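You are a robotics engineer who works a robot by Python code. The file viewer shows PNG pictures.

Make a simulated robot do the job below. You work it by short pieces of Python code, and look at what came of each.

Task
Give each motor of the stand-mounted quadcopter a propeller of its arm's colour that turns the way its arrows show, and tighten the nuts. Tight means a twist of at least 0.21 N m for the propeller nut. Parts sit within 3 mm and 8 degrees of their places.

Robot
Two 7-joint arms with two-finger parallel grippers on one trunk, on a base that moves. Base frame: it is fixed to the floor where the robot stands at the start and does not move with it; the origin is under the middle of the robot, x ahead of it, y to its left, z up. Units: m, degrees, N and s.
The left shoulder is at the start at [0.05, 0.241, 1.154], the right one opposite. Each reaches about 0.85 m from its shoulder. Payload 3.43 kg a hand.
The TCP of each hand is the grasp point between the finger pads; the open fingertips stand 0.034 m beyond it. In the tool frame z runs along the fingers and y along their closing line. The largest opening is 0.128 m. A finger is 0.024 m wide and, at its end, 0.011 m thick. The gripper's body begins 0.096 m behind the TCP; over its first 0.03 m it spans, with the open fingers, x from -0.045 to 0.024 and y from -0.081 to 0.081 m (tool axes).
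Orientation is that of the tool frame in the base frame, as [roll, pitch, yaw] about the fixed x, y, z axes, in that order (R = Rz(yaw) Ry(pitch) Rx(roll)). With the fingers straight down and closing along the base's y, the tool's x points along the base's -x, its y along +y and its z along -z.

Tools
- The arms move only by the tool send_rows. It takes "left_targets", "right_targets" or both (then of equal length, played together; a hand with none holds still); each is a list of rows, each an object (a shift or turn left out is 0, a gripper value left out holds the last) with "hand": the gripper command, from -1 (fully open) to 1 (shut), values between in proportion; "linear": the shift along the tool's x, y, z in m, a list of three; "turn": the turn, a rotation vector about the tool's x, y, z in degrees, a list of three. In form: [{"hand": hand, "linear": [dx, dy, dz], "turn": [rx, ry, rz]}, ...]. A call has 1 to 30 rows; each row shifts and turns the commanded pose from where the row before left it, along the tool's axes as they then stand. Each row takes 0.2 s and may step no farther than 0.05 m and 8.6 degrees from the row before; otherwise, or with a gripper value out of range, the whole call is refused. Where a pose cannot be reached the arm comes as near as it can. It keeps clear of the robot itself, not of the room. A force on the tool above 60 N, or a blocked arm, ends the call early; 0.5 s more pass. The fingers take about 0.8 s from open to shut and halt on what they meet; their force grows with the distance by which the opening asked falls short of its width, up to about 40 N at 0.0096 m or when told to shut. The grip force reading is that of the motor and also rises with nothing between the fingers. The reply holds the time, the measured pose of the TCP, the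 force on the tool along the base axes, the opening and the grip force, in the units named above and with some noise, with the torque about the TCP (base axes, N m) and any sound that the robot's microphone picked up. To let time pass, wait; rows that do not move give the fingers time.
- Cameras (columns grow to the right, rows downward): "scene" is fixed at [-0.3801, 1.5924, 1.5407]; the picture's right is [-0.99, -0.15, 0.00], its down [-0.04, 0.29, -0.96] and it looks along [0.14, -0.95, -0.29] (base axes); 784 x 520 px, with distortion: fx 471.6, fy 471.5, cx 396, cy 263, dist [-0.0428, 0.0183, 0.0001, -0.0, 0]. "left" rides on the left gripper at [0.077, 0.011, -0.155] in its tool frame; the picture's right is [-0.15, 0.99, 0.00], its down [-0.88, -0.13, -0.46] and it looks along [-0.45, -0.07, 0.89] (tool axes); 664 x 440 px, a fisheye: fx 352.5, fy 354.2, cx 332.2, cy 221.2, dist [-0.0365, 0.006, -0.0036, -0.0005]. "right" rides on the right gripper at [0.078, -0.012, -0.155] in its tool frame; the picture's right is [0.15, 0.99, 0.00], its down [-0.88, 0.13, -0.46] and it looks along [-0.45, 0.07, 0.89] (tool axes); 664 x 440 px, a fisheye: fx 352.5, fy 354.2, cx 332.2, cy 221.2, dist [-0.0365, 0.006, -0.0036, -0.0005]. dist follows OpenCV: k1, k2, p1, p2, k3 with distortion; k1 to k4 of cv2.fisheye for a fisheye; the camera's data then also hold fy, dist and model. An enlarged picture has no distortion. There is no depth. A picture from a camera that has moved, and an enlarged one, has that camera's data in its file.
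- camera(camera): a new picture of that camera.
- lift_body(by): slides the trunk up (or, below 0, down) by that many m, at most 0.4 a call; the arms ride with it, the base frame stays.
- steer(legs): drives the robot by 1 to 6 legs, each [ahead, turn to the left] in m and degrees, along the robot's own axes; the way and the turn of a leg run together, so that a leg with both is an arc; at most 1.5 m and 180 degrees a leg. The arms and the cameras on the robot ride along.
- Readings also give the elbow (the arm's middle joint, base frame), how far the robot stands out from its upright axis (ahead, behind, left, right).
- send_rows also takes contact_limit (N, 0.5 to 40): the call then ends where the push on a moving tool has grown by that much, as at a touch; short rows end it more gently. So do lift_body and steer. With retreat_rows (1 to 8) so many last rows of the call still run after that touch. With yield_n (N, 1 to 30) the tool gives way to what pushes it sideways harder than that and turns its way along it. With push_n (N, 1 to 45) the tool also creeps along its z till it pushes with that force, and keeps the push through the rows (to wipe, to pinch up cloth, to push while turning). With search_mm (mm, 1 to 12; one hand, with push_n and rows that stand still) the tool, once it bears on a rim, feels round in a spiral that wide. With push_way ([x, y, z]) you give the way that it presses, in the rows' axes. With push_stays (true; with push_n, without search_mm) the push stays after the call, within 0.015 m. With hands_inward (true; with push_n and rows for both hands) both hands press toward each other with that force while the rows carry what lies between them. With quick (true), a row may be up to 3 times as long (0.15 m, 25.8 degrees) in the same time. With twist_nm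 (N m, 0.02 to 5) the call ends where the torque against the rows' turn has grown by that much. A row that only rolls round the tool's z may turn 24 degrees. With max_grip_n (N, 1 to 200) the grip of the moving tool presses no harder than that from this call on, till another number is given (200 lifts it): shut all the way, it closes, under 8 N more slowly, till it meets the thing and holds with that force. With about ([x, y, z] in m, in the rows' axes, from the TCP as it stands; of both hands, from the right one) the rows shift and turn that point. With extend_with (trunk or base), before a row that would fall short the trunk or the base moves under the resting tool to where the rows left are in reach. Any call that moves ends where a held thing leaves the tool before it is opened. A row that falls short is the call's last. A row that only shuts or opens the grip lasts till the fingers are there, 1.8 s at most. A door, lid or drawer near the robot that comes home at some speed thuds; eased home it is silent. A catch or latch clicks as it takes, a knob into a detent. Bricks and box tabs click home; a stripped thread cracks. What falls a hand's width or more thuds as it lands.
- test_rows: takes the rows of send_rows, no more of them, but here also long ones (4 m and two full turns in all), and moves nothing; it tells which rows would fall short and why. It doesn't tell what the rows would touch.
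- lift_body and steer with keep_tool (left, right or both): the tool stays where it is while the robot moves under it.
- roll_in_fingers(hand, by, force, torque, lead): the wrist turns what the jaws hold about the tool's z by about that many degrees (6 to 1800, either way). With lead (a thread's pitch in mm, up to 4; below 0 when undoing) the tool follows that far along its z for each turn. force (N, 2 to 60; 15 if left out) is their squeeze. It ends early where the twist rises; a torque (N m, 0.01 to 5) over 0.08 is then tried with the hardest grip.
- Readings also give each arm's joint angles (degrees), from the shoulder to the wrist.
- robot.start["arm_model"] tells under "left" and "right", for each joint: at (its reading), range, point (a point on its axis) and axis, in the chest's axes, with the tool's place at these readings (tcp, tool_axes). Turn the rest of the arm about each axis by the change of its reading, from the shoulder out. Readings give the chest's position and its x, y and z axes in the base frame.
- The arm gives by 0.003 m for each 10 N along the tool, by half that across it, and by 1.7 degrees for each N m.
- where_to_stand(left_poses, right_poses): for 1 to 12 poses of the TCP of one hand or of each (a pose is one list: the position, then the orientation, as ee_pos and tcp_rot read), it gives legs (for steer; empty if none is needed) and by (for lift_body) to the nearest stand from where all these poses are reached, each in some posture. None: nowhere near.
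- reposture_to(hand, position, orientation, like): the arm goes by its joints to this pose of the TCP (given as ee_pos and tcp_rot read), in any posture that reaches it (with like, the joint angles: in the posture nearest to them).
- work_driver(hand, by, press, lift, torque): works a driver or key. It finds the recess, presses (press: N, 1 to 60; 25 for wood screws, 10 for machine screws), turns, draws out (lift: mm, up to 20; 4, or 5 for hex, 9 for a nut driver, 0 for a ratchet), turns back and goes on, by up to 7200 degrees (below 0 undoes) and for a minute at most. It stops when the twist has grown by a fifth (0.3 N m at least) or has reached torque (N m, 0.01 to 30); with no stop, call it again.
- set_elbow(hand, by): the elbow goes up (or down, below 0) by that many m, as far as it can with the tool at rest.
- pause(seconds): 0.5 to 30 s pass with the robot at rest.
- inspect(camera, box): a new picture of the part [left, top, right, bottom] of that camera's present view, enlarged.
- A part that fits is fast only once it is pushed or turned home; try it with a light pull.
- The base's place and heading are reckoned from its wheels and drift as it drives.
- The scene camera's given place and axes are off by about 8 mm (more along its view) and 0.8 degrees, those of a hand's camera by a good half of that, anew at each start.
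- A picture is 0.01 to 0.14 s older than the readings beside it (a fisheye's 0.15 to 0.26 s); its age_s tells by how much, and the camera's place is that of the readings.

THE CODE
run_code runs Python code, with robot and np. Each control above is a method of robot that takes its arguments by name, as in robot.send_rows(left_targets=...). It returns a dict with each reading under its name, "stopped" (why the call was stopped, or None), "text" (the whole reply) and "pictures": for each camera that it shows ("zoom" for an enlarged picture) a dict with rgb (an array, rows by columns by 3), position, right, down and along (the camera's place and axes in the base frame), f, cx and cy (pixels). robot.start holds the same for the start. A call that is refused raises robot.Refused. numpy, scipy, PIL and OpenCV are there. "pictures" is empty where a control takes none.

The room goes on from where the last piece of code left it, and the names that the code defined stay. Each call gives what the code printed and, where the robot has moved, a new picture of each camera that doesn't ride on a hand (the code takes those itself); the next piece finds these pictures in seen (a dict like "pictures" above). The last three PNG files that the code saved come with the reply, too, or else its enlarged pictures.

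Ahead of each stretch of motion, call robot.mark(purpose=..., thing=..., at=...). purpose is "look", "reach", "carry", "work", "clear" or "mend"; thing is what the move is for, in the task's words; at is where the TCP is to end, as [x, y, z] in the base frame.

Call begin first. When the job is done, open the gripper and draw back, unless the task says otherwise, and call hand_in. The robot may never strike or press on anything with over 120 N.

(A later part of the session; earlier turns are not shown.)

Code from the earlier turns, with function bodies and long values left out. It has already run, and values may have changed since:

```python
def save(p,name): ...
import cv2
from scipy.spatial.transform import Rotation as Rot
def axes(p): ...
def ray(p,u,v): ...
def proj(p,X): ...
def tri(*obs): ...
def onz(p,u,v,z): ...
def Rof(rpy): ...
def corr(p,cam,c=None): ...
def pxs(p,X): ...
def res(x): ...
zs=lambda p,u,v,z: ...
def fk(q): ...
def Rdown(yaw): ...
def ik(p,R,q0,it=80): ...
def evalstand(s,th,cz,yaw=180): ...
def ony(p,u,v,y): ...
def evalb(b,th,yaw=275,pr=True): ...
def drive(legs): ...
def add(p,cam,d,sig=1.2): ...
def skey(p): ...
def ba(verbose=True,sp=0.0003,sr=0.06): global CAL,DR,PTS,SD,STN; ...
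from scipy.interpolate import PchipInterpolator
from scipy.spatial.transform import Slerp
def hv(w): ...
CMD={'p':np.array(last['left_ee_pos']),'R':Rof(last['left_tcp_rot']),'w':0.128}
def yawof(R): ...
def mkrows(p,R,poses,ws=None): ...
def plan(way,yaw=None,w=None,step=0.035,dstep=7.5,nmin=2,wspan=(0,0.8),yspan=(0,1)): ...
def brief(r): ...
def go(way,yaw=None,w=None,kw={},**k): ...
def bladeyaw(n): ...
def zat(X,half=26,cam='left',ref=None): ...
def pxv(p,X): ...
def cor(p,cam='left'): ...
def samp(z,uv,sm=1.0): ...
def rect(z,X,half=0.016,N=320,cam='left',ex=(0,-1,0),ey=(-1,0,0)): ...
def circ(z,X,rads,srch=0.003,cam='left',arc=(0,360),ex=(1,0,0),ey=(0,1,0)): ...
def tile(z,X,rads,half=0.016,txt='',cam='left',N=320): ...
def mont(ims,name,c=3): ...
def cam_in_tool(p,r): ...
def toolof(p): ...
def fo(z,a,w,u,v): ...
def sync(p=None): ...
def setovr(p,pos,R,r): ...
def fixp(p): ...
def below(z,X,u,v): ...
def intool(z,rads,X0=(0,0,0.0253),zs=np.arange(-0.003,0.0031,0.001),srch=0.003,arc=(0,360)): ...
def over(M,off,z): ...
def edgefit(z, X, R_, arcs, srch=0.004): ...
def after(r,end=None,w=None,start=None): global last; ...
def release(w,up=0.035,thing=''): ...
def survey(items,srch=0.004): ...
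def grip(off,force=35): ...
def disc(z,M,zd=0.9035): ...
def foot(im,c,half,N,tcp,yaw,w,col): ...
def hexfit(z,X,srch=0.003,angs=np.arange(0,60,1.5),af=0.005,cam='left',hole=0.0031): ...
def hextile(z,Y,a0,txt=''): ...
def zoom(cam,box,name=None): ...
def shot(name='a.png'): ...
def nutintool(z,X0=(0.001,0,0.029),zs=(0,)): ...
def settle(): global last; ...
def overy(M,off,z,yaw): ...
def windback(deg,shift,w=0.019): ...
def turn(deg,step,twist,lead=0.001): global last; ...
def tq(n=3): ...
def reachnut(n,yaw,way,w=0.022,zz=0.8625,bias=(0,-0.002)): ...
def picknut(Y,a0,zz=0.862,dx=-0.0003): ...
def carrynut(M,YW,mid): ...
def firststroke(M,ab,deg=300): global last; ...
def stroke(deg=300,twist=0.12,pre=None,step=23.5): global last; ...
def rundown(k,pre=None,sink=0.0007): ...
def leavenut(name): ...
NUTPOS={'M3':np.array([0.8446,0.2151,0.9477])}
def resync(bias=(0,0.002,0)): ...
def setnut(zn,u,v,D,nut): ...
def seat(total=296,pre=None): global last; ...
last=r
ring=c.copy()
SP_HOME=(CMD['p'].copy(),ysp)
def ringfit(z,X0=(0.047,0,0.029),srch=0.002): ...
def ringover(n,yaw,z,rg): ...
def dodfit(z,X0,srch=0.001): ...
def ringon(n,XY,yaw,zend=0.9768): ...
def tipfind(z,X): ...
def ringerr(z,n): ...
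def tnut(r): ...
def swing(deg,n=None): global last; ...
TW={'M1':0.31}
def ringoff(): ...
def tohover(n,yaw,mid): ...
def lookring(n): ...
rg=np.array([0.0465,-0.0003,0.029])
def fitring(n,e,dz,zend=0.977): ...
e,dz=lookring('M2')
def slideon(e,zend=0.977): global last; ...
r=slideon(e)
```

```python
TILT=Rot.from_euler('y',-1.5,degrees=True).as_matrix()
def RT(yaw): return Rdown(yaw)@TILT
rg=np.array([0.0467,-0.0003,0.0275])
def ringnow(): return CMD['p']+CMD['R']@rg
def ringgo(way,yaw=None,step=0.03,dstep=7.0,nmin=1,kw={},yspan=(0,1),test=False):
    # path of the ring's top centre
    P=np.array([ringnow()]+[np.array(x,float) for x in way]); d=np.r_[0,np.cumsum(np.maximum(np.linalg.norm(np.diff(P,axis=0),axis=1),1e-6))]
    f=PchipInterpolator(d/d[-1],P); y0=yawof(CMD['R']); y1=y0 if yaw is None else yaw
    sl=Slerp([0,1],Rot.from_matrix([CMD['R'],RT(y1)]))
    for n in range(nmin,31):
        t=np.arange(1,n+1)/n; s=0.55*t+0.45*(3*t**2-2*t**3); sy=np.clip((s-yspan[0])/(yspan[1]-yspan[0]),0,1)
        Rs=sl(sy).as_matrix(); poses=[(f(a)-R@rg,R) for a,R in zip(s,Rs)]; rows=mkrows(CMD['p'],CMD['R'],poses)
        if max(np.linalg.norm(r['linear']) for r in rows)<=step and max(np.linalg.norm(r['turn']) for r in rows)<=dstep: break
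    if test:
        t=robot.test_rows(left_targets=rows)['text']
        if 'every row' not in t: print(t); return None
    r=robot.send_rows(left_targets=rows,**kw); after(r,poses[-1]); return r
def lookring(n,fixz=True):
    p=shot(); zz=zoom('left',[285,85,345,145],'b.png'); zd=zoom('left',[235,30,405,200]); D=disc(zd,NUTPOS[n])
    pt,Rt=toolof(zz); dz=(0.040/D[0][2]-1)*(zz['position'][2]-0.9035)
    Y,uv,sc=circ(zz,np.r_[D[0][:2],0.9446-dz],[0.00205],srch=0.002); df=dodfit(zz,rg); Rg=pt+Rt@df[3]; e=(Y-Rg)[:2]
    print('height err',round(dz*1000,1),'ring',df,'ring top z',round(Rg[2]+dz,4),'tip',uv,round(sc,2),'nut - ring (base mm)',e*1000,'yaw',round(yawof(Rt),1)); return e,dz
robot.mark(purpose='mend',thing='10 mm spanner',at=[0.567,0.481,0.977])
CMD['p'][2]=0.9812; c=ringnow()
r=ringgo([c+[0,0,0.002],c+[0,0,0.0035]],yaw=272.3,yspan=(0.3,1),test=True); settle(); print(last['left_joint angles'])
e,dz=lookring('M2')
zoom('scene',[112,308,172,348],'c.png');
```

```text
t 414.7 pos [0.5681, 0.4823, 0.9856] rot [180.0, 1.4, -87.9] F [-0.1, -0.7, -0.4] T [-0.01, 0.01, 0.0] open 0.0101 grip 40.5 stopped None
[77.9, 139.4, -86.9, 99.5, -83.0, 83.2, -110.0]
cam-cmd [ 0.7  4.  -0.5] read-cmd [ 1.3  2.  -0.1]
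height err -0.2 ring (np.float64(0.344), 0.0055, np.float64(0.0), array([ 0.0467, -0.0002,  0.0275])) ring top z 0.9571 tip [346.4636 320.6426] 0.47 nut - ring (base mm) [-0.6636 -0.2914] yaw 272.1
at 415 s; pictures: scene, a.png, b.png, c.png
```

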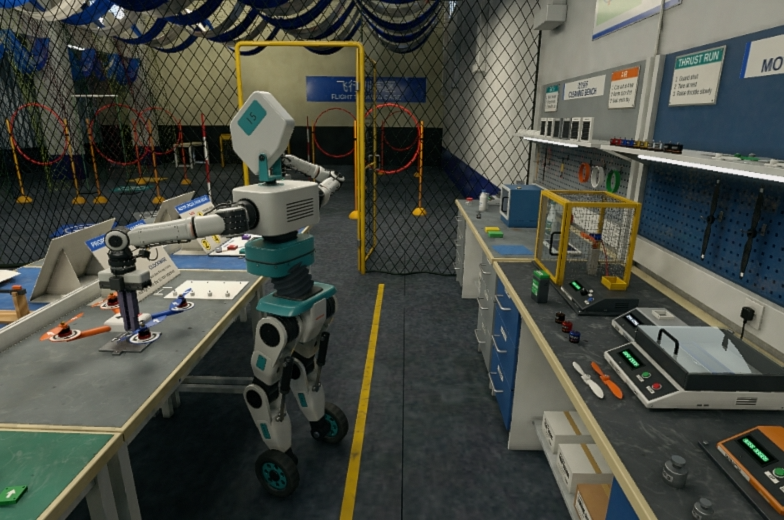

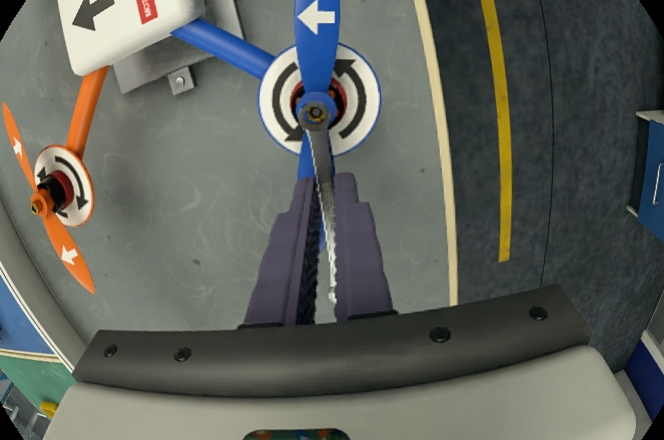

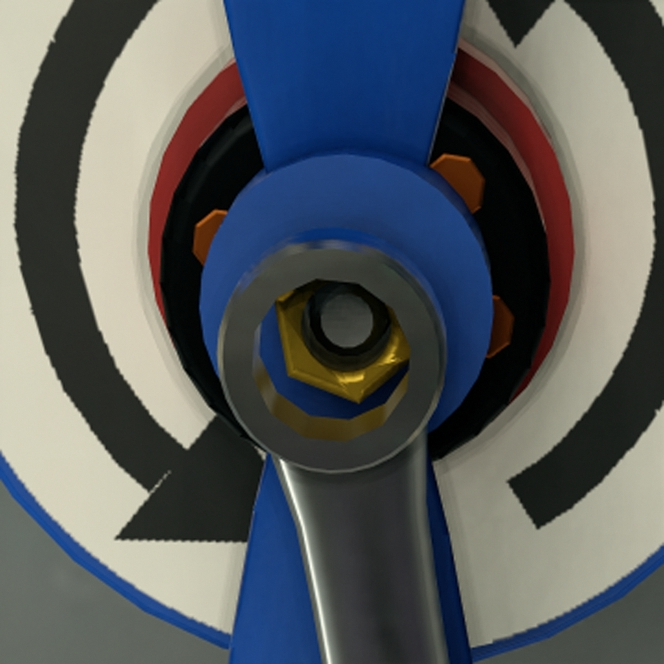

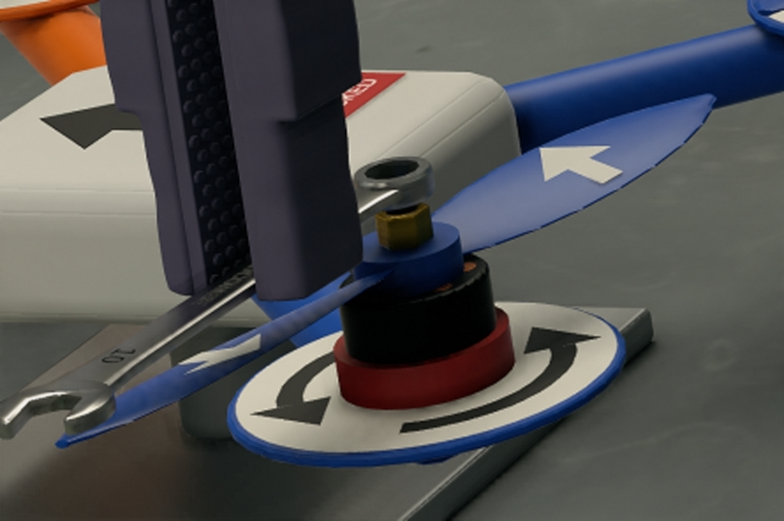

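```python
def fitring(n,e,dz,zend=0.9485):
    CMD['p'][2]+=dz
    for k in range(2):
        if np.linalg.norm(e)<0.0003 and ringnow()[2]<0.956: break
        c=ringnow(); ringgo([np.r_[c[:2]+e,0.9549]],step=0.002); settle(); e,dz=lookring(n)
        if np.linalg.norm(e)<0.0004: break
    if np.linalg.norm(e)>0.0007: print('not centred'); return None
    c=ringnow()
    r=ringgo([np.r_[c[:2]+e*0.7,0.9540],np.r_[c[:2]+e*0.7,zend]],step=0.0009,kw=dict(contact_limit=3)); settle(); brief(last)
    p=shot(None); zz=zoom('left',[285,85,345,145],'b.png'); return r
r=fitring('M2',e,dz)
zoom('scene',[112,308,172,348],'c.png');
```

```text
t 415.9 pos [0.5666, 0.4822, 0.9849] rot [-179.9, 1.3, -87.9] F [-0.1, 0.1, -0.3] T [-0.01, -0.01, -0.01] open 0.0101 grip 40.2 stopped None
cam-cmd [0.2 2.6 1.2] read-cmd [0.6 2.2 1.3]
height err 0.6 ring (np.float64(0.369), 0.0055, np.float64(0.0), array([ 0.0467, -0.0002,  0.0275])) ring top z 0.9556 tip [334.5827 336.4401] 0.51 nut - ring (base mm) [0.2778 0.4754] yaw 272.1
t 416.9 pos [0.5674, 0.4836, 0.9846] rot [-179.9, 1.3, -88.0] F [-0.5, 0.4, 0.0] T [-0.01, 0.01, -0.02] open 0.0101 grip 39.8 stopped None
cam-cmd [-0.3  2.2  0.4] read-cmd [1.1 3.  0.9]
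height err 0.4 ring (np.float64(0.369), 0.0055, np.float64(-1.0), array([ 0.0467, -0.0002,  0.0275])) ring top z 0.9555 tip [332.257  323.9222] 0.48 nut - ring (base mm) [ 0.3148 -0.4873] yaw 272.1
t 419.4 pos [0.5672, 0.4823, 0.9784] rot [-179.9, 1.3, -87.9] F [-0.6, 0.5, 0.1] T [-0.04, 0.0, 0.0] open 0.0101 grip 40.2 stopped None
t 419.9 pos [0.5673, 0.4823, 0.9785] rot [-179.9, 1.3, -88.0] F [0.3, -0.2, 0.1] T [-0.03, 0.05, 0.0] open 0.0101 grip 40.2 stopped None
cam-cmd [0.4 2.7 0.8] read-cmd [0.7 2.1 1.3]
at 420 s; pictures: scene, a.png, b.png, c.png
```

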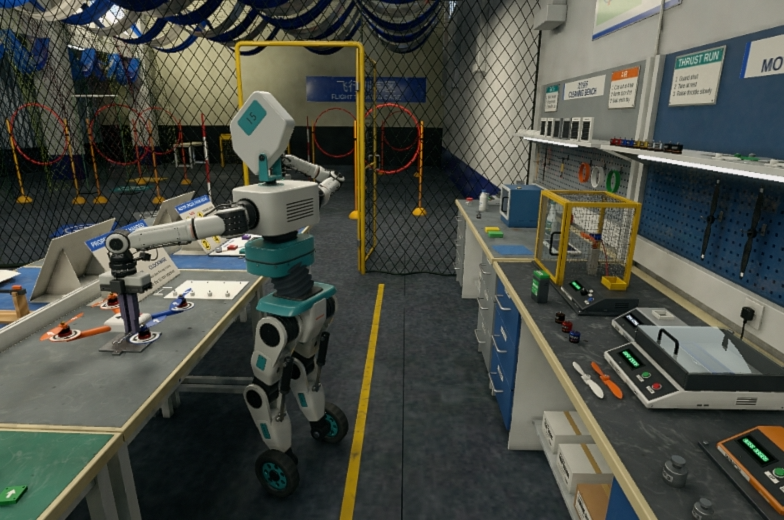

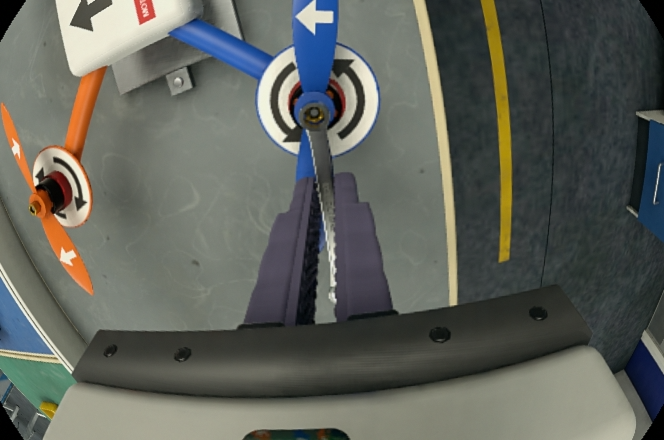

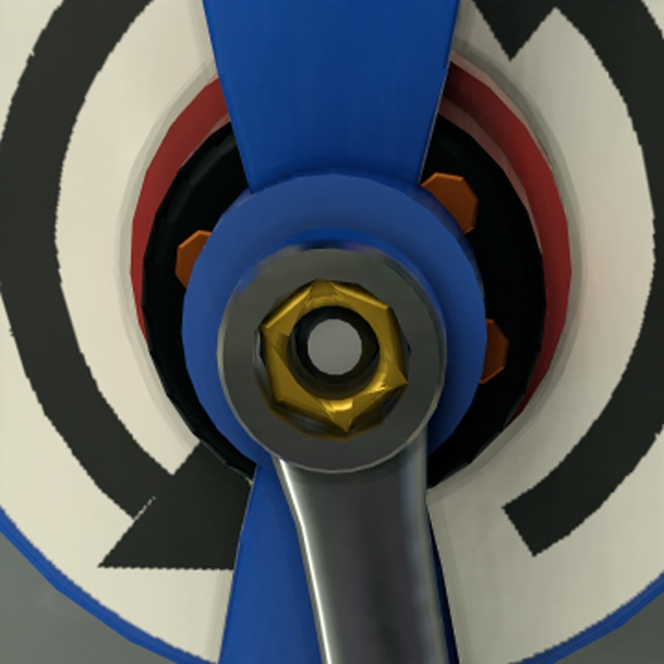

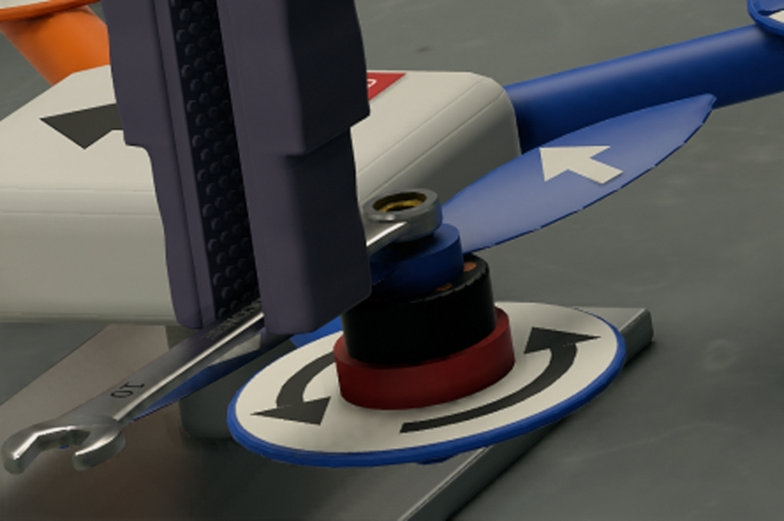

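```python
def swing(deg):
    r=ringgo([ringnow()],yaw=yawof(CMD['R'])-deg,dstep=2.4)
    t=tnut(r); print('   twist on nut',round(t,3)); return t
def tighten(n,first=7):
    robot.mark(purpose='work',thing='propeller nut',at=[float(x) for x in ringnow()-RT(yawof(CMD['R'])-10)@rg])
    tot=first; t=swing(first)
    while tot<24 and not last['stopped']:
        if t>0.25:
            ts=[t]+[tnut(settle()) for i in range(2)]; print('   held',np.round(ts,3),round(np.mean(ts),3))
            if np.mean(ts)>0.295: TW[n]=np.mean(ts); break
        d=2 if t>0.15 else 3
        t=swing(d); tot+=d
    print('swung',tot); p=shot(None); zz=zoom('left',[285,85,345,145],'b.png'); return zz
zz=tighten('M2')
```

```text
t 421.0 pos [0.5716, 0.4817, 0.9775] rot [179.8, 1.4, -94.2] F [-1.9, -1.1, -0.1] T [-0.04, 0.02, 0.22] open 0.0101 grip 39.8 stopped None
   twist on nut 0.305
   held [0.305 0.299 0.236] 0.28
t 422.5 pos [0.5742, 0.482, 0.9781] rot [179.8, 1.3, -96.1] F [-3.4, -1.3, 0.7] T [0.0, -0.01, 0.19] open 0.0101 grip 39.4 stopped None
   twist on nut 0.342
   held [0.342 0.31  0.312] 0.321
swung 9
cam-cmd [-0.1  3.4 -0.1] read-cmd [0.5 2.1 0.9]
at 424 s; pictures: scene, b.png
```

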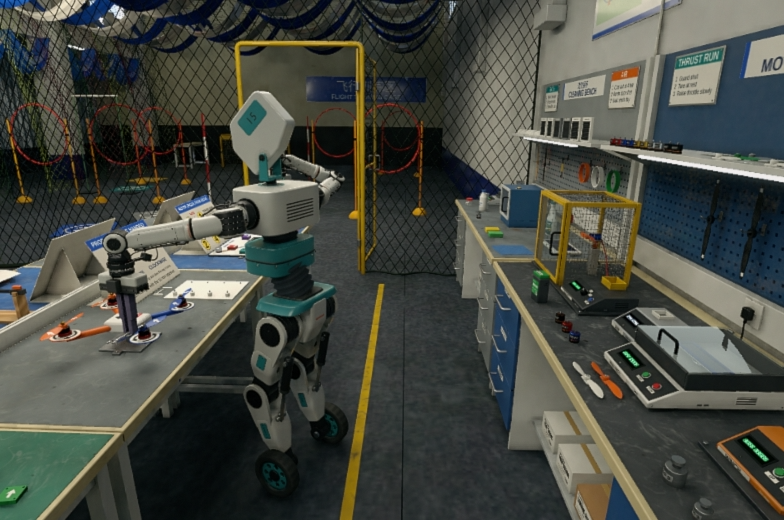

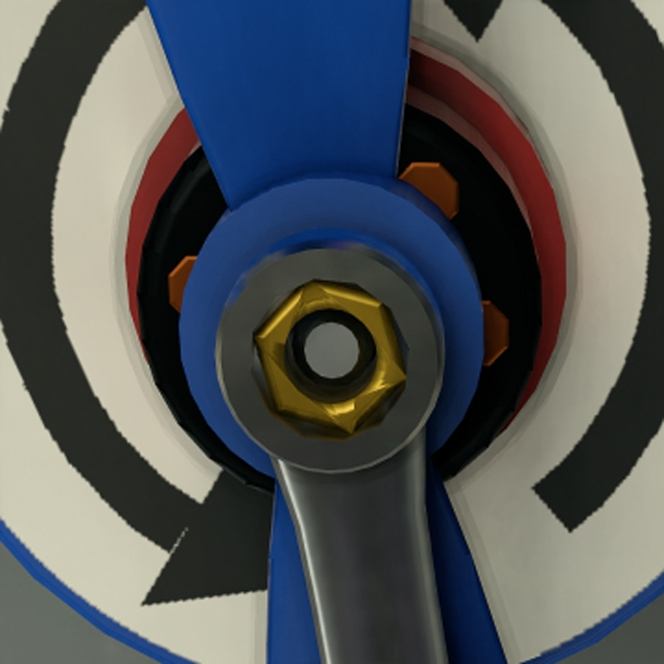

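```python
def ringoff(n):
    c=ringnow(); robot.mark(purpose='clear',thing='10 mm spanner',at=[float(x) for x in CMD['p']+[0,0,0.012]])
    y=yawof(CMD['R'])+3.5; poses=[(c+[0,0,h]-RT(y)@rg,RT(y)) for h in (0,0.003,0.007,0.013)]
    r=robot.send_rows(left_targets=mkrows(CMD['p'],CMD['R'],poses),contact_limit=12); after(r,poses[-1])
    p=shot(None); zz=zoom('left',[285,85,345,145],'c.png'); return r,zz
def tohover(n,yaw,mid):
    e=np.r_[NUTPOS[n][:2],0.9565]
    robot.mark(purpose='carry',thing='10 mm spanner',at=[float(x) for x in np.r_[e[:2],0.9485]-RT(yaw)@rg])
    r=ringgo([ringnow()+[0,0,0.012]]+mid+[e+[0,0,0.012],e],yaw=yaw,step=0.035,yspan=(0.05,0.85),test=True)
    if r is None: return None,None
    settle(); print(last['left_joint angles']); return lookring(n)
r,zo2=ringoff('M2')
if not r['stopped']:
    NUTPOS['M4'][:2]+=[0.0015,-0.0005]
    e,dz=tohover('M4',287.4,[[0.69,0.45,0.985]])
```

```text
t 424.9 pos [0.5714, 0.4838, 0.9899] rot [180.0, 1.6, -93.3] F [0.4, 0.3, -0.8] T [0.01, 0.02, -0.02] open 0.0101 grip 40.0 stopped None
cam-cmd [ 0.6  2.  -1. ] read-cmd [ 0.4  3.7 -0.3]
t 427.6 pos [0.8035, 0.5096, 0.9853] rot [179.8, 1.7, -72.7] F [-0.4, -0.4, -0.8] T [0.0, -0.01, 0.0] open 0.0101 grip 39.8 stopped None
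[68.6, 93.1, -68.0, 52.0, -91.2, 91.2, -95.6]
cam-cmd [ 1.4  2.5 -1. ] read-cmd [0.7 2.3 0.4]
height err -0.5 ring (np.float64(0.355), 0.0055, np.float64(-2.0), array([ 0.0467, -0.0002,  0.0275])) ring top z 0.9558 tip [337.0088 326.5816] 0.47 nut - ring (base mm) [ 0.0194 -0.1549] yaw 287.4
at 428 s; pictures: scene, c.png, a.png, b.png
```

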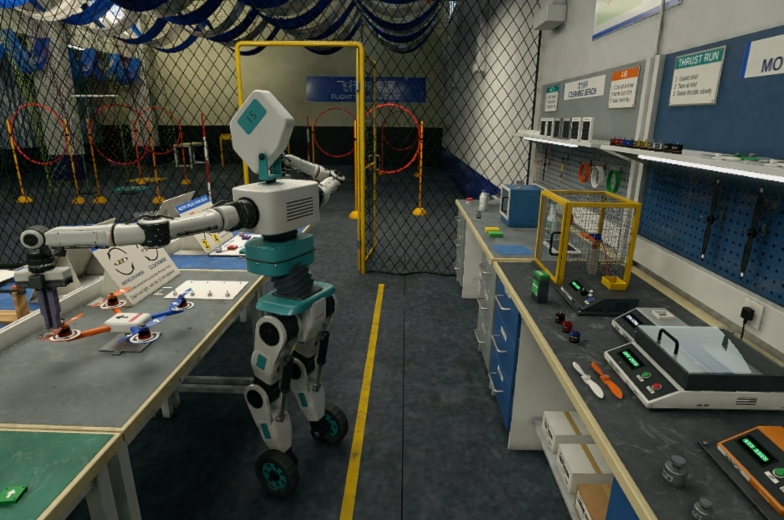

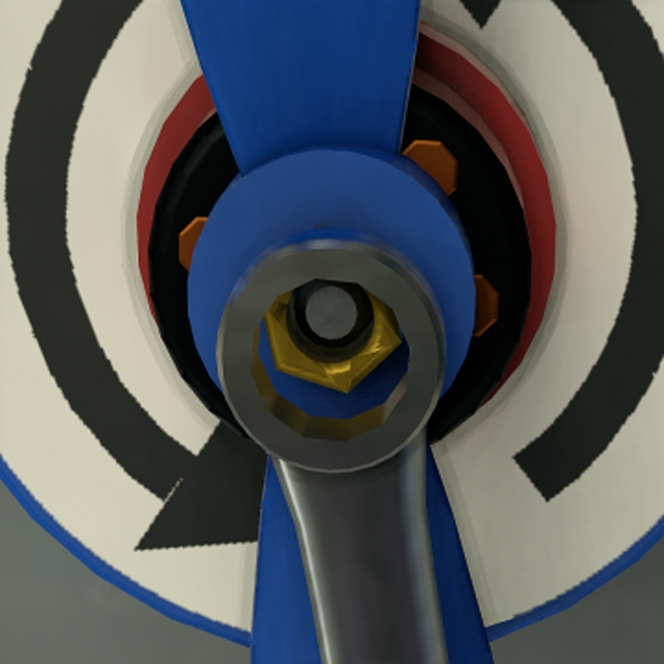

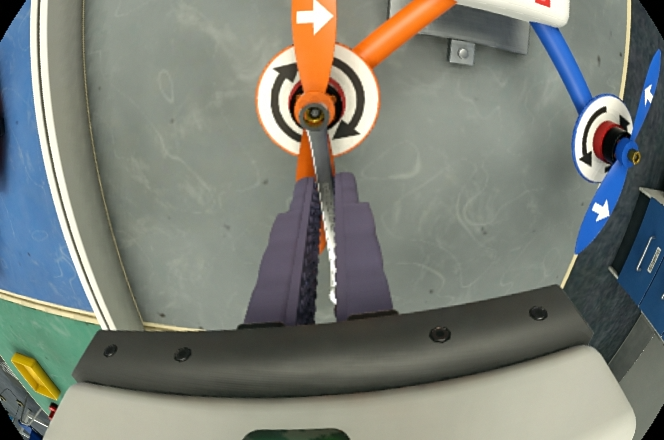

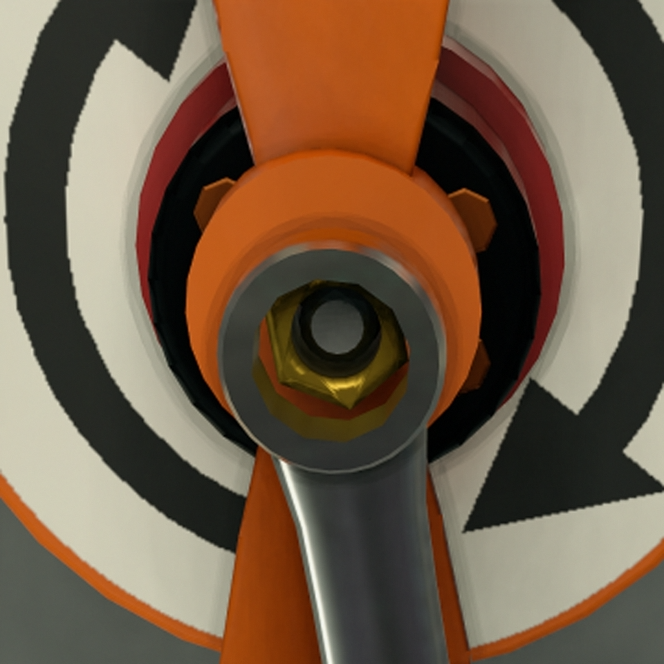

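```python
r=fitring('M4',e,dz)
if r is not None and not r['stopped'] and abs(last['left_wrist_force'][2])<2:
    save(zoom('left',[285,85,345,145]),'a.png'); zoom('scene',[35,308,95,348],'c.png')
    zz=tighten('M4')
```

```text
t 428.8 pos [0.8031, 0.508, 0.9841] rot [179.8, 1.7, -72.6] F [0.6, 0.1, 0.1] T [-0.01, 0.03, 0.03] open 0.0101 grip 40.0 stopped None
cam-cmd [-0.5  2.  -0.1] read-cmd [0.3 0.9 0.3]
height err -0.2 ring (np.float64(0.351), 0.0055, np.float64(-1.0), array([ 0.0467, -0.0002,  0.0275])) ring top z 0.9546 tip [336.6873 339.548 ] 0.5 nut - ring (base mm) [-0.1021  0.5124] yaw 287.4
t 429.5 pos [0.8034, 0.5078, 0.9839] rot [179.8, 1.8, -72.6] F [0.0, 0.3, 0.3] T [-0.02, 0.01, -0.01] open 0.0101 grip 40.1 stopped None
cam-cmd [-0.2  1.9 -0.3] read-cmd [ 0.7  0.8 -0. ]
height err -0.4 ring (np.float64(0.362), 0.0055, np.float64(-2.0), array([ 0.0467, -0.0002,  0.0275])) ring top z 0.9544 tip [336.6986 327.9723] 0.49 nut - ring (base mm) [ 0.004  -0.3597] yaw 287.3
t 432.1 pos [0.8024, 0.509, 0.979] rot [179.7, 1.7, -72.7] F [0.6, -0.7, -0.3] T [-0.02, -0.03, 0.02] open 0.0101 grip 39.8 stopped None
t 432.6 pos [0.8024, 0.509, 0.979] rot [179.7, 1.7, -72.7] F [0.4, -0.7, 0.0] T [0.0, -0.03, 0.0] open 0.0101 grip 39.3 stopped None
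cam-cmd [-0.   2.  -0.4] read-cmd [-0.5  1.7  1.8]
t 433.7 pos [0.8078, 0.5102, 0.9776] rot [179.9, 1.3, -79.2] F [0.4, -1.9, -1.1] T [-0.1, -0.03, 0.26] open 0.0101 grip 39.9 stopped None
   twist on nut 0.259
   held [0.259 0.204 0.182] 0.215
t 435.3 pos [0.8095, 0.5111, 0.9775] rot [-179.8, 1.2, -81.1] F [1.2, -2.4, -0.3] T [-0.06, -0.02, 0.31] open 0.0101 grip 40.0 stopped None
   twist on nut 0.273
   held [0.273 0.324 0.296] 0.298
swung 9
cam-cmd [-0.2  2.2 -0.5] read-cmd [-0.3  2.3  0.3]
at 436 s; pictures: scene, a.png, c.png, b.png
```

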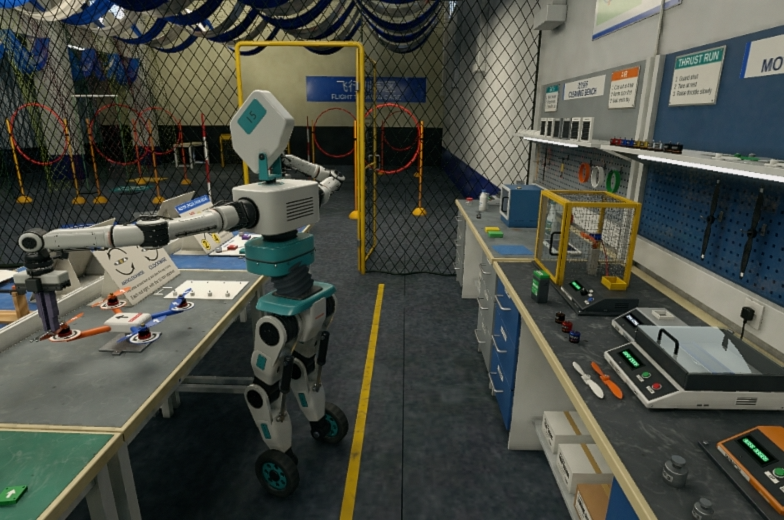

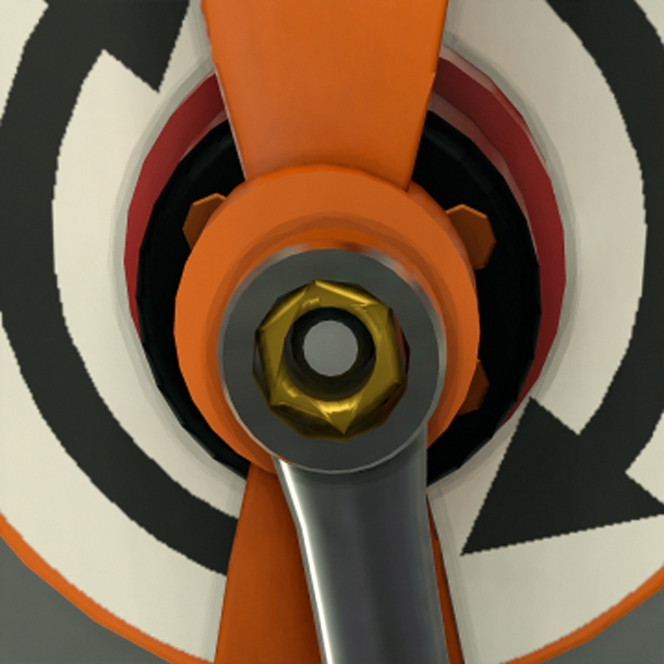

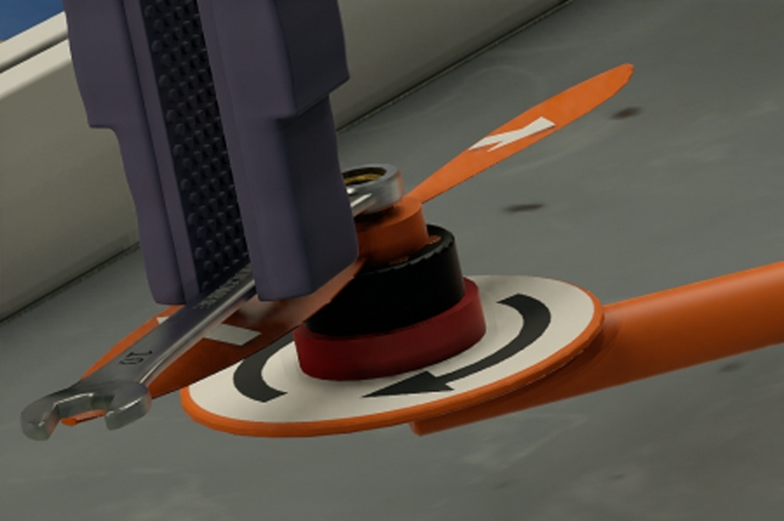

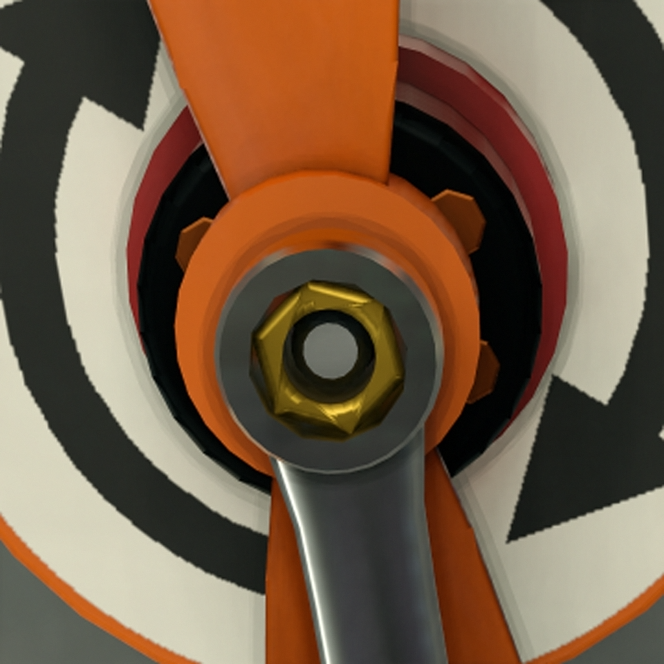

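```python
t=swing(1.5); ts=[t]+[tnut(settle()) for i in range(2)]; print('held',np.round(ts,3)); TW['M4']=np.mean(ts)
r,zo4=ringoff('M4')
if not r['stopped']:
    NUTPOS['M3'][:2]+=[0.0015,-0.0003]
    e,dz=tohover('M3',186.9,[[0.832,0.34,0.985]])
```

```text
t 436.7 pos [0.8106, 0.5117, 0.9777] rot [-179.9, 1.3, -82.6] F [-0.5, -1.4, -1.6] T [-0.11, -0.03, 0.3] open 0.0101 grip 40.0 stopped None
   twist on nut 0.332
held [0.332 0.308 0.283]
t 438.9 pos [0.8083, 0.5122, 0.9916] rot [179.7, 1.6, -79.7] F [0.9, 0.0, -0.5] T [-0.02, 0.0, -0.01] open 0.0101 grip 39.8 stopped None
cam-cmd [-0.7  3.6  0.2] read-cmd [0.  3.5 1.4]
t 443.5 pos [0.8915, 0.222, 0.986] rot [179.9, 1.6, -173.1] F [-0.6, 0.1, -1.3] T [-0.02, -0.01, 0.01] open 0.0101 grip 39.5 stopped None
[67.1, 77.5, -59.8, 86.8, -96.2, 96.3, -147.6]
cam-cmd [-1.4  2.3  0.9] read-cmd [-0.3  1.5  1. ]
height err 1.1 ring (np.float64(0.37), 0.0055, np.float64(0.0), array([ 0.0467, -0.0003,  0.0275])) ring top z 0.9576 tip [330.7502 339.5656] 0.6 nut - ring (base mm) [ 1.1361 -0.5819] yaw 186.9
at 444 s; pictures: scene, c.png, a.png, b.png
```

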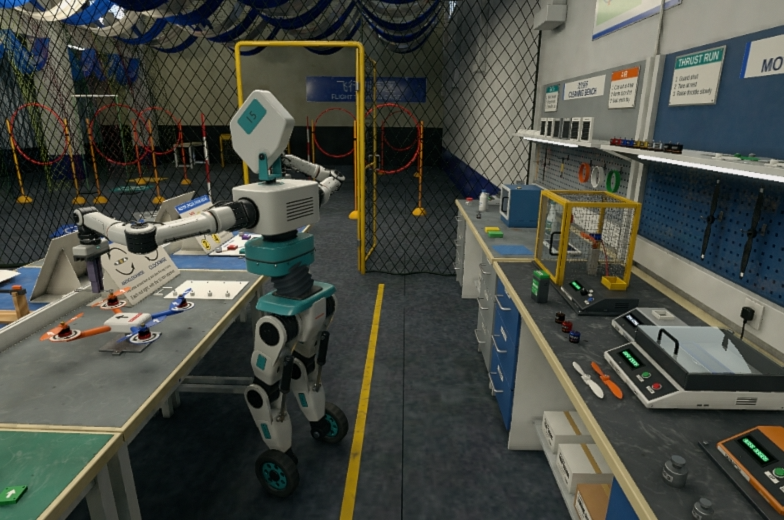

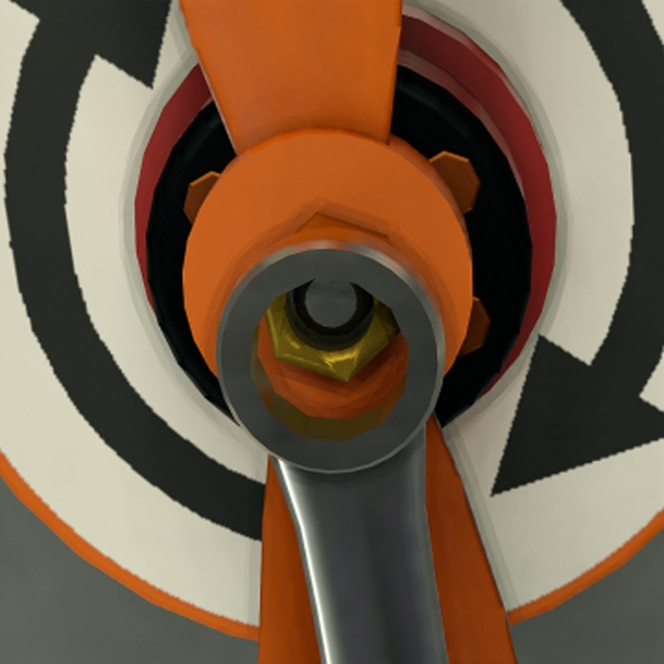

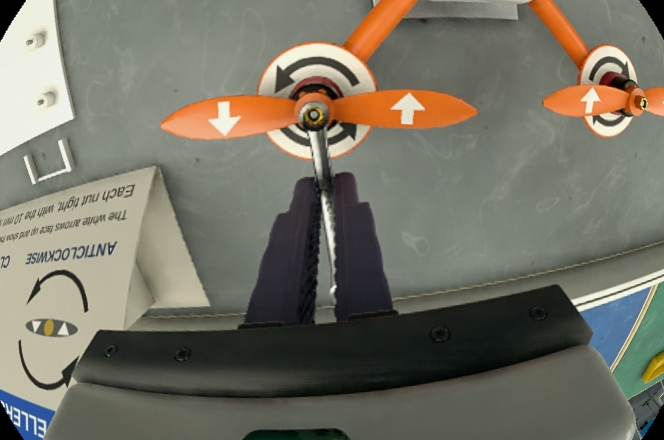

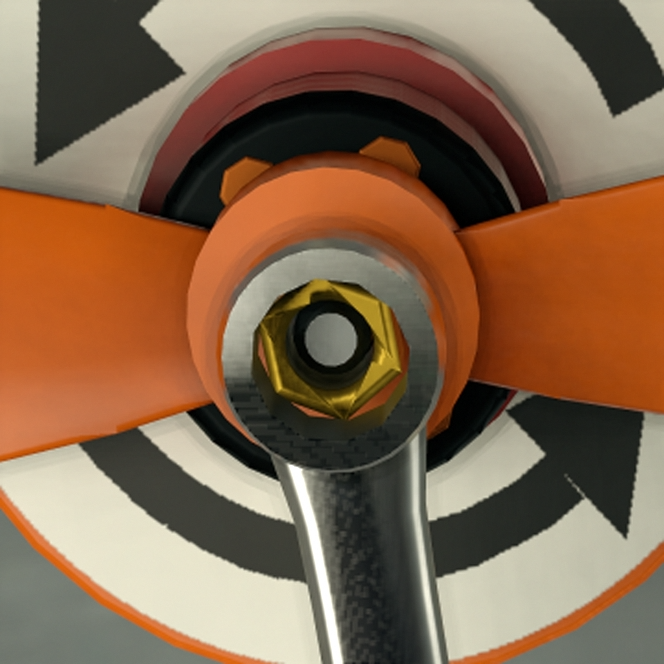

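```python
CMD['p'][2]+=dz; c=ringnow(); ringgo([np.r_[c[:2]+e*0.85,0.9550]],step=0.002); settle(); e,dz=lookring('M3')
if np.linalg.norm(e)<0.00065:
    c=ringnow()
    r=ringgo([np.r_[c[:2]+e*0.5,0.9540],np.r_[c[:2]+e*0.5,0.9483]],step=0.0009,kw=dict(contact_limit=3)); settle(); brief(last)
    p=shot(None); zoom('left',[285,85,345,145],'a.png'); zoom('scene',[80,278,140,318],'c.png')
    if not r['stopped'] and abs(last['left_wrist_force'][2])<2: zz=tighten('M3')
```

```text
t 444.6 pos [0.8918, 0.2227, 0.984] rot [179.9, 1.6, -173.1] F [-0.3, 0.2, -0.6] T [-0.01, -0.01, -0.03] open 0.0101 grip 39.9 stopped None
cam-cmd [-1.1  2.8  0.2] read-cmd [-1.   2.6  0.2]
height err 0.2 ring (np.float64(0.399), 0.0055, np.float64(0.0), array([ 0.0467, -0.0003,  0.0275])) ring top z 0.9552 tip [336.4012 323.3236] 0.61 nut - ring (base mm) [-0.559   0.0224] yaw 186.9
t 447.5 pos [0.8926, 0.223, 0.9759] rot [179.9, 1.6, -173.1] F [0.0, -0.5, -0.7] T [-0.01, 0.03, 0.03] open 0.0101 grip 40.0 stopped None
t 448.0 pos [0.8926, 0.223, 0.9759] rot [179.9, 1.6, -173.1] F [0.1, -0.6, -0.4] T [-0.01, -0.01, 0.01] open 0.0101 grip 39.9 stopped None
cam-cmd [ 0.5  3.9 -1.9] read-cmd [ 0.2  2.9 -1.1]
t 449.1 pos [0.8918, 0.2174, 0.9756] rot [-180.0, 1.2, -179.5] F [-2.7, -0.2, -0.4] T [-0.04, 0.03, 0.28] open 0.0101 grip 39.9 stopped None
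   twist on nut 0.273
   held [0.273 0.328 0.341] 0.314
swung 7
cam-cmd [-0.7  3.9 -1.5] read-cmd [-1.   2.8 -1.4]
at 450 s; pictures: scene, a.png, c.png, b.png
```

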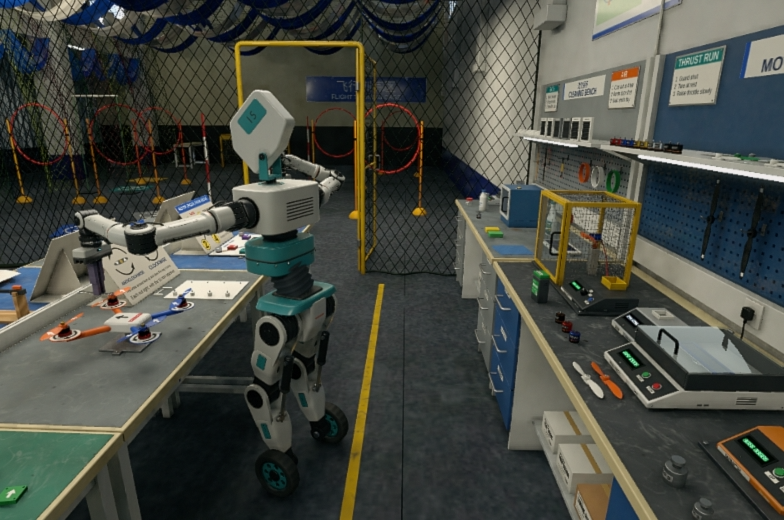

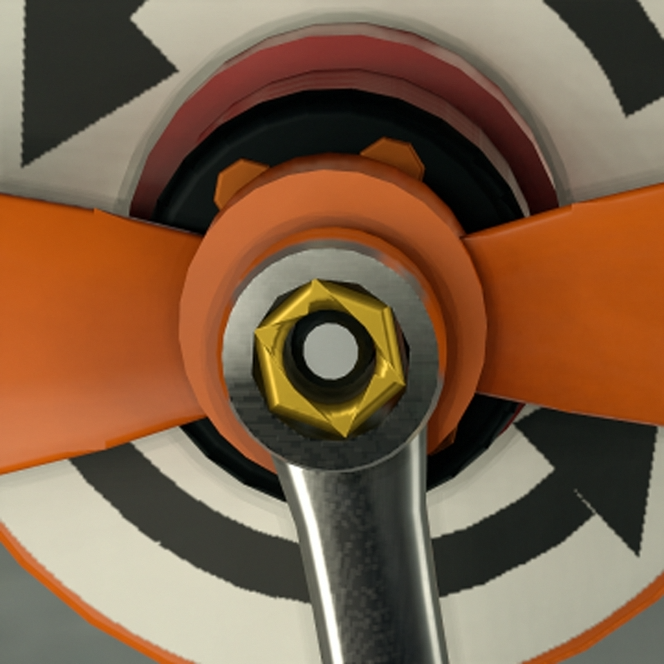

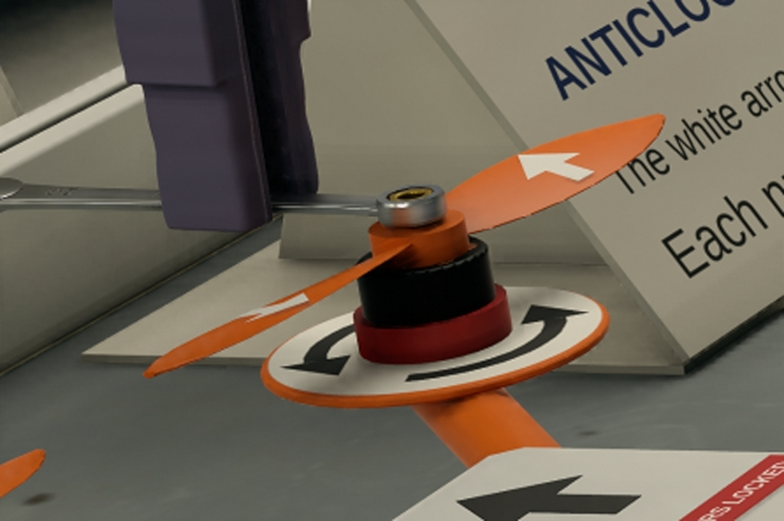

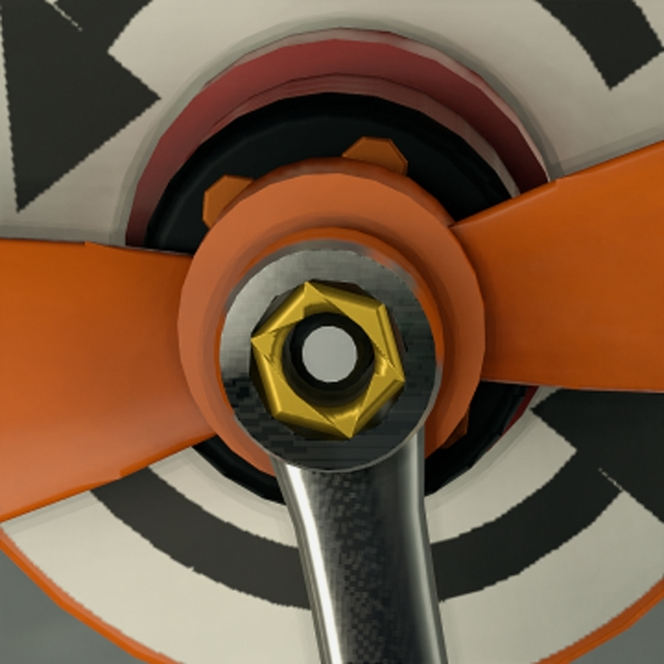

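```python
r,zo3=ringoff('M3')
if not r['stopped']:
    H=np.r_[ring[:2],0.825]
    robot.mark(purpose='carry',thing='10 mm spanner',at=[float(x) for x in SP_HOME[0]])
    r=ringgo([ringnow()+[0,0,0.012],[0.80,0.11,0.985],[0.775,-0.05,0.97],[0.79,-0.29,0.90],H+[0,0,0.03],H+[0,0,0.008]],yaw=189.6,step=0.04,yspan=(0.05,0.8),test=True)
    if r is not None and not r['stopped']:
        r=ringgo([H-[0,0,0.003]],step=0.003,kw=dict(contact_limit=3))
        p=shot(); zoom('scene',[172,266,212,292],'b.png')
```

```text
t 451.4 pos [0.8939, 0.2199, 0.9907] rot [179.8, 1.5, -176.9] F [0.4, 0.8, -1.0] T [-0.02, 0.02, -0.02] open 0.0101 grip 39.8 stopped None
cam-cmd [-0.2  2.9  0.2] read-cmd [1.2 2.6 0.7]
t 455.8 pos [0.8441, -0.3396, 0.8618] rot [-179.7, 1.5, -170.4] F [1.1, -0.1, -0.8] T [-0.01, -0.01, 0.0] open 0.0101 grip 40.1 stopped None
t 457.3 pos [0.8428, -0.3392, 0.8537] rot [-179.7, 1.4, -170.4] F [-0.3, 0.6, -1.4] T [-0.01, 0.07, 0.04] open 0.0101 grip 40.1 stopped stopped in row 5 (left hand): the force on the tool changed by as much as was asked; the commanded pose now lies on the row's line, as far along as the tool got
cam-cmd [-1.4  2.7 -0. ] read-cmd [-0.6  1.8  0. ]
at 457 s; pictures: scene, c.png, a.png, b.png
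```

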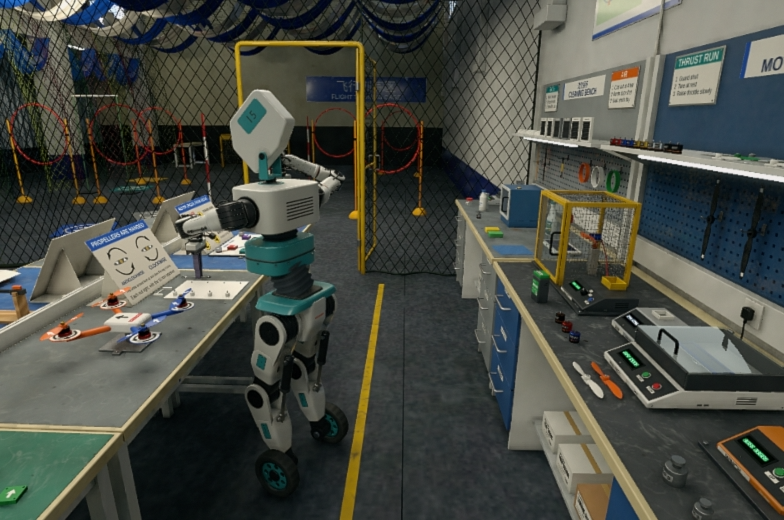

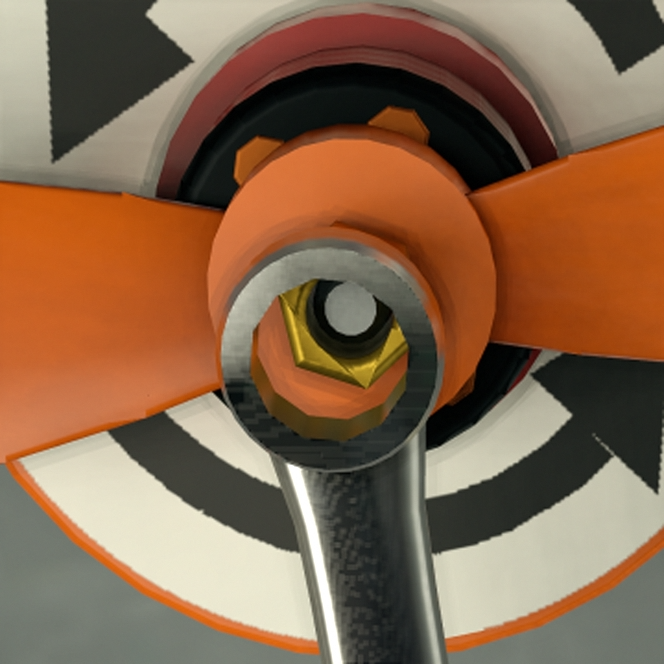

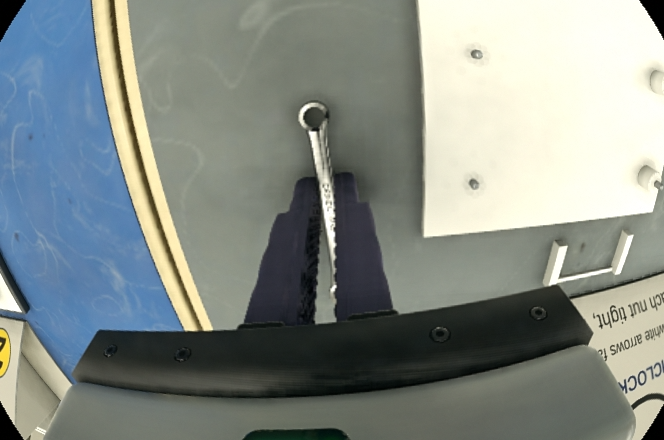

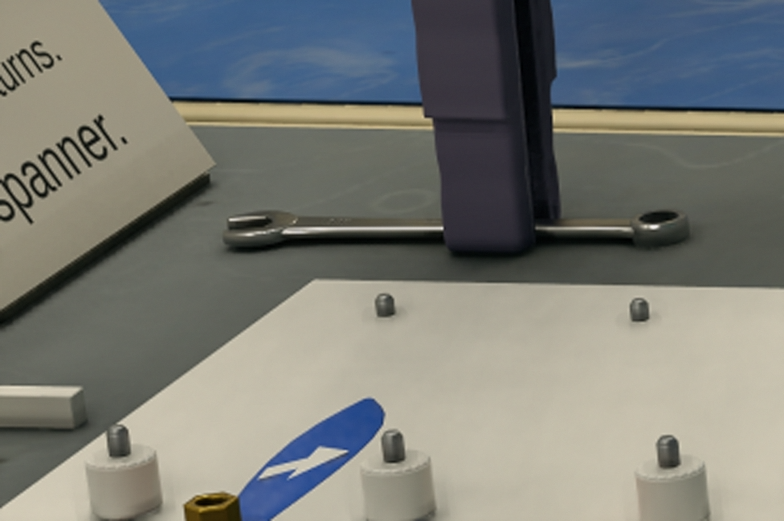

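```python
E=np.array([0.72,-0.17,1.12])
robot.mark(purpose='clear',thing='10 mm spanner',at=E.tolist())
CMD['w']=0.026
rows,end=plan([CMD['p']+[0,0,0.04],[0.80,-0.29,1.0],E],w=0.128,wspan=(0.25,0.95),step=0.04)
rows=[{'hand':hv(0.026)}]+rows
t=robot.test_rows(left_targets=rows)['text']; print(t)
if 'every row' in t:
    r=robot.send_rows(left_targets=rows); after(r,end,0.128); settle()
    p=shot('a.png'); zoom('scene',[38,275,268,375],'b.png')
    ims=[]
    for box in ([155,283,210,320],[112,312,167,349],[85,280,140,317],[37,312,92,349]): ims.append(cv2.resize(np.asarray(zoom('scene',box)['rgb']),(600,400),interpolation=cv2.INTER_AREA))
    mont(ims,'c.png',2); print(TW)
```

```text
every row is in reach
t 460.6 pos [0.7196, -0.1685, 1.12] rot [-179.9, 0.0, -170.6] F [0.3, 0.4, -0.2] T [0.02, 0.01, -0.01] open 0.1279 grip 0.1 stopped None
cam-cmd [-0.6  2.2  1. ] read-cmd [-0.3  1.5 -0.3]
{'M1': 0.31, 'M2': np.float64(0.32133625704064833), 'M4': np.float64(0.3074596272485053), 'M3': np.float64(0.3137708042692806)}
at 461 s; pictures: scene, a.png, b.png, c.png
```

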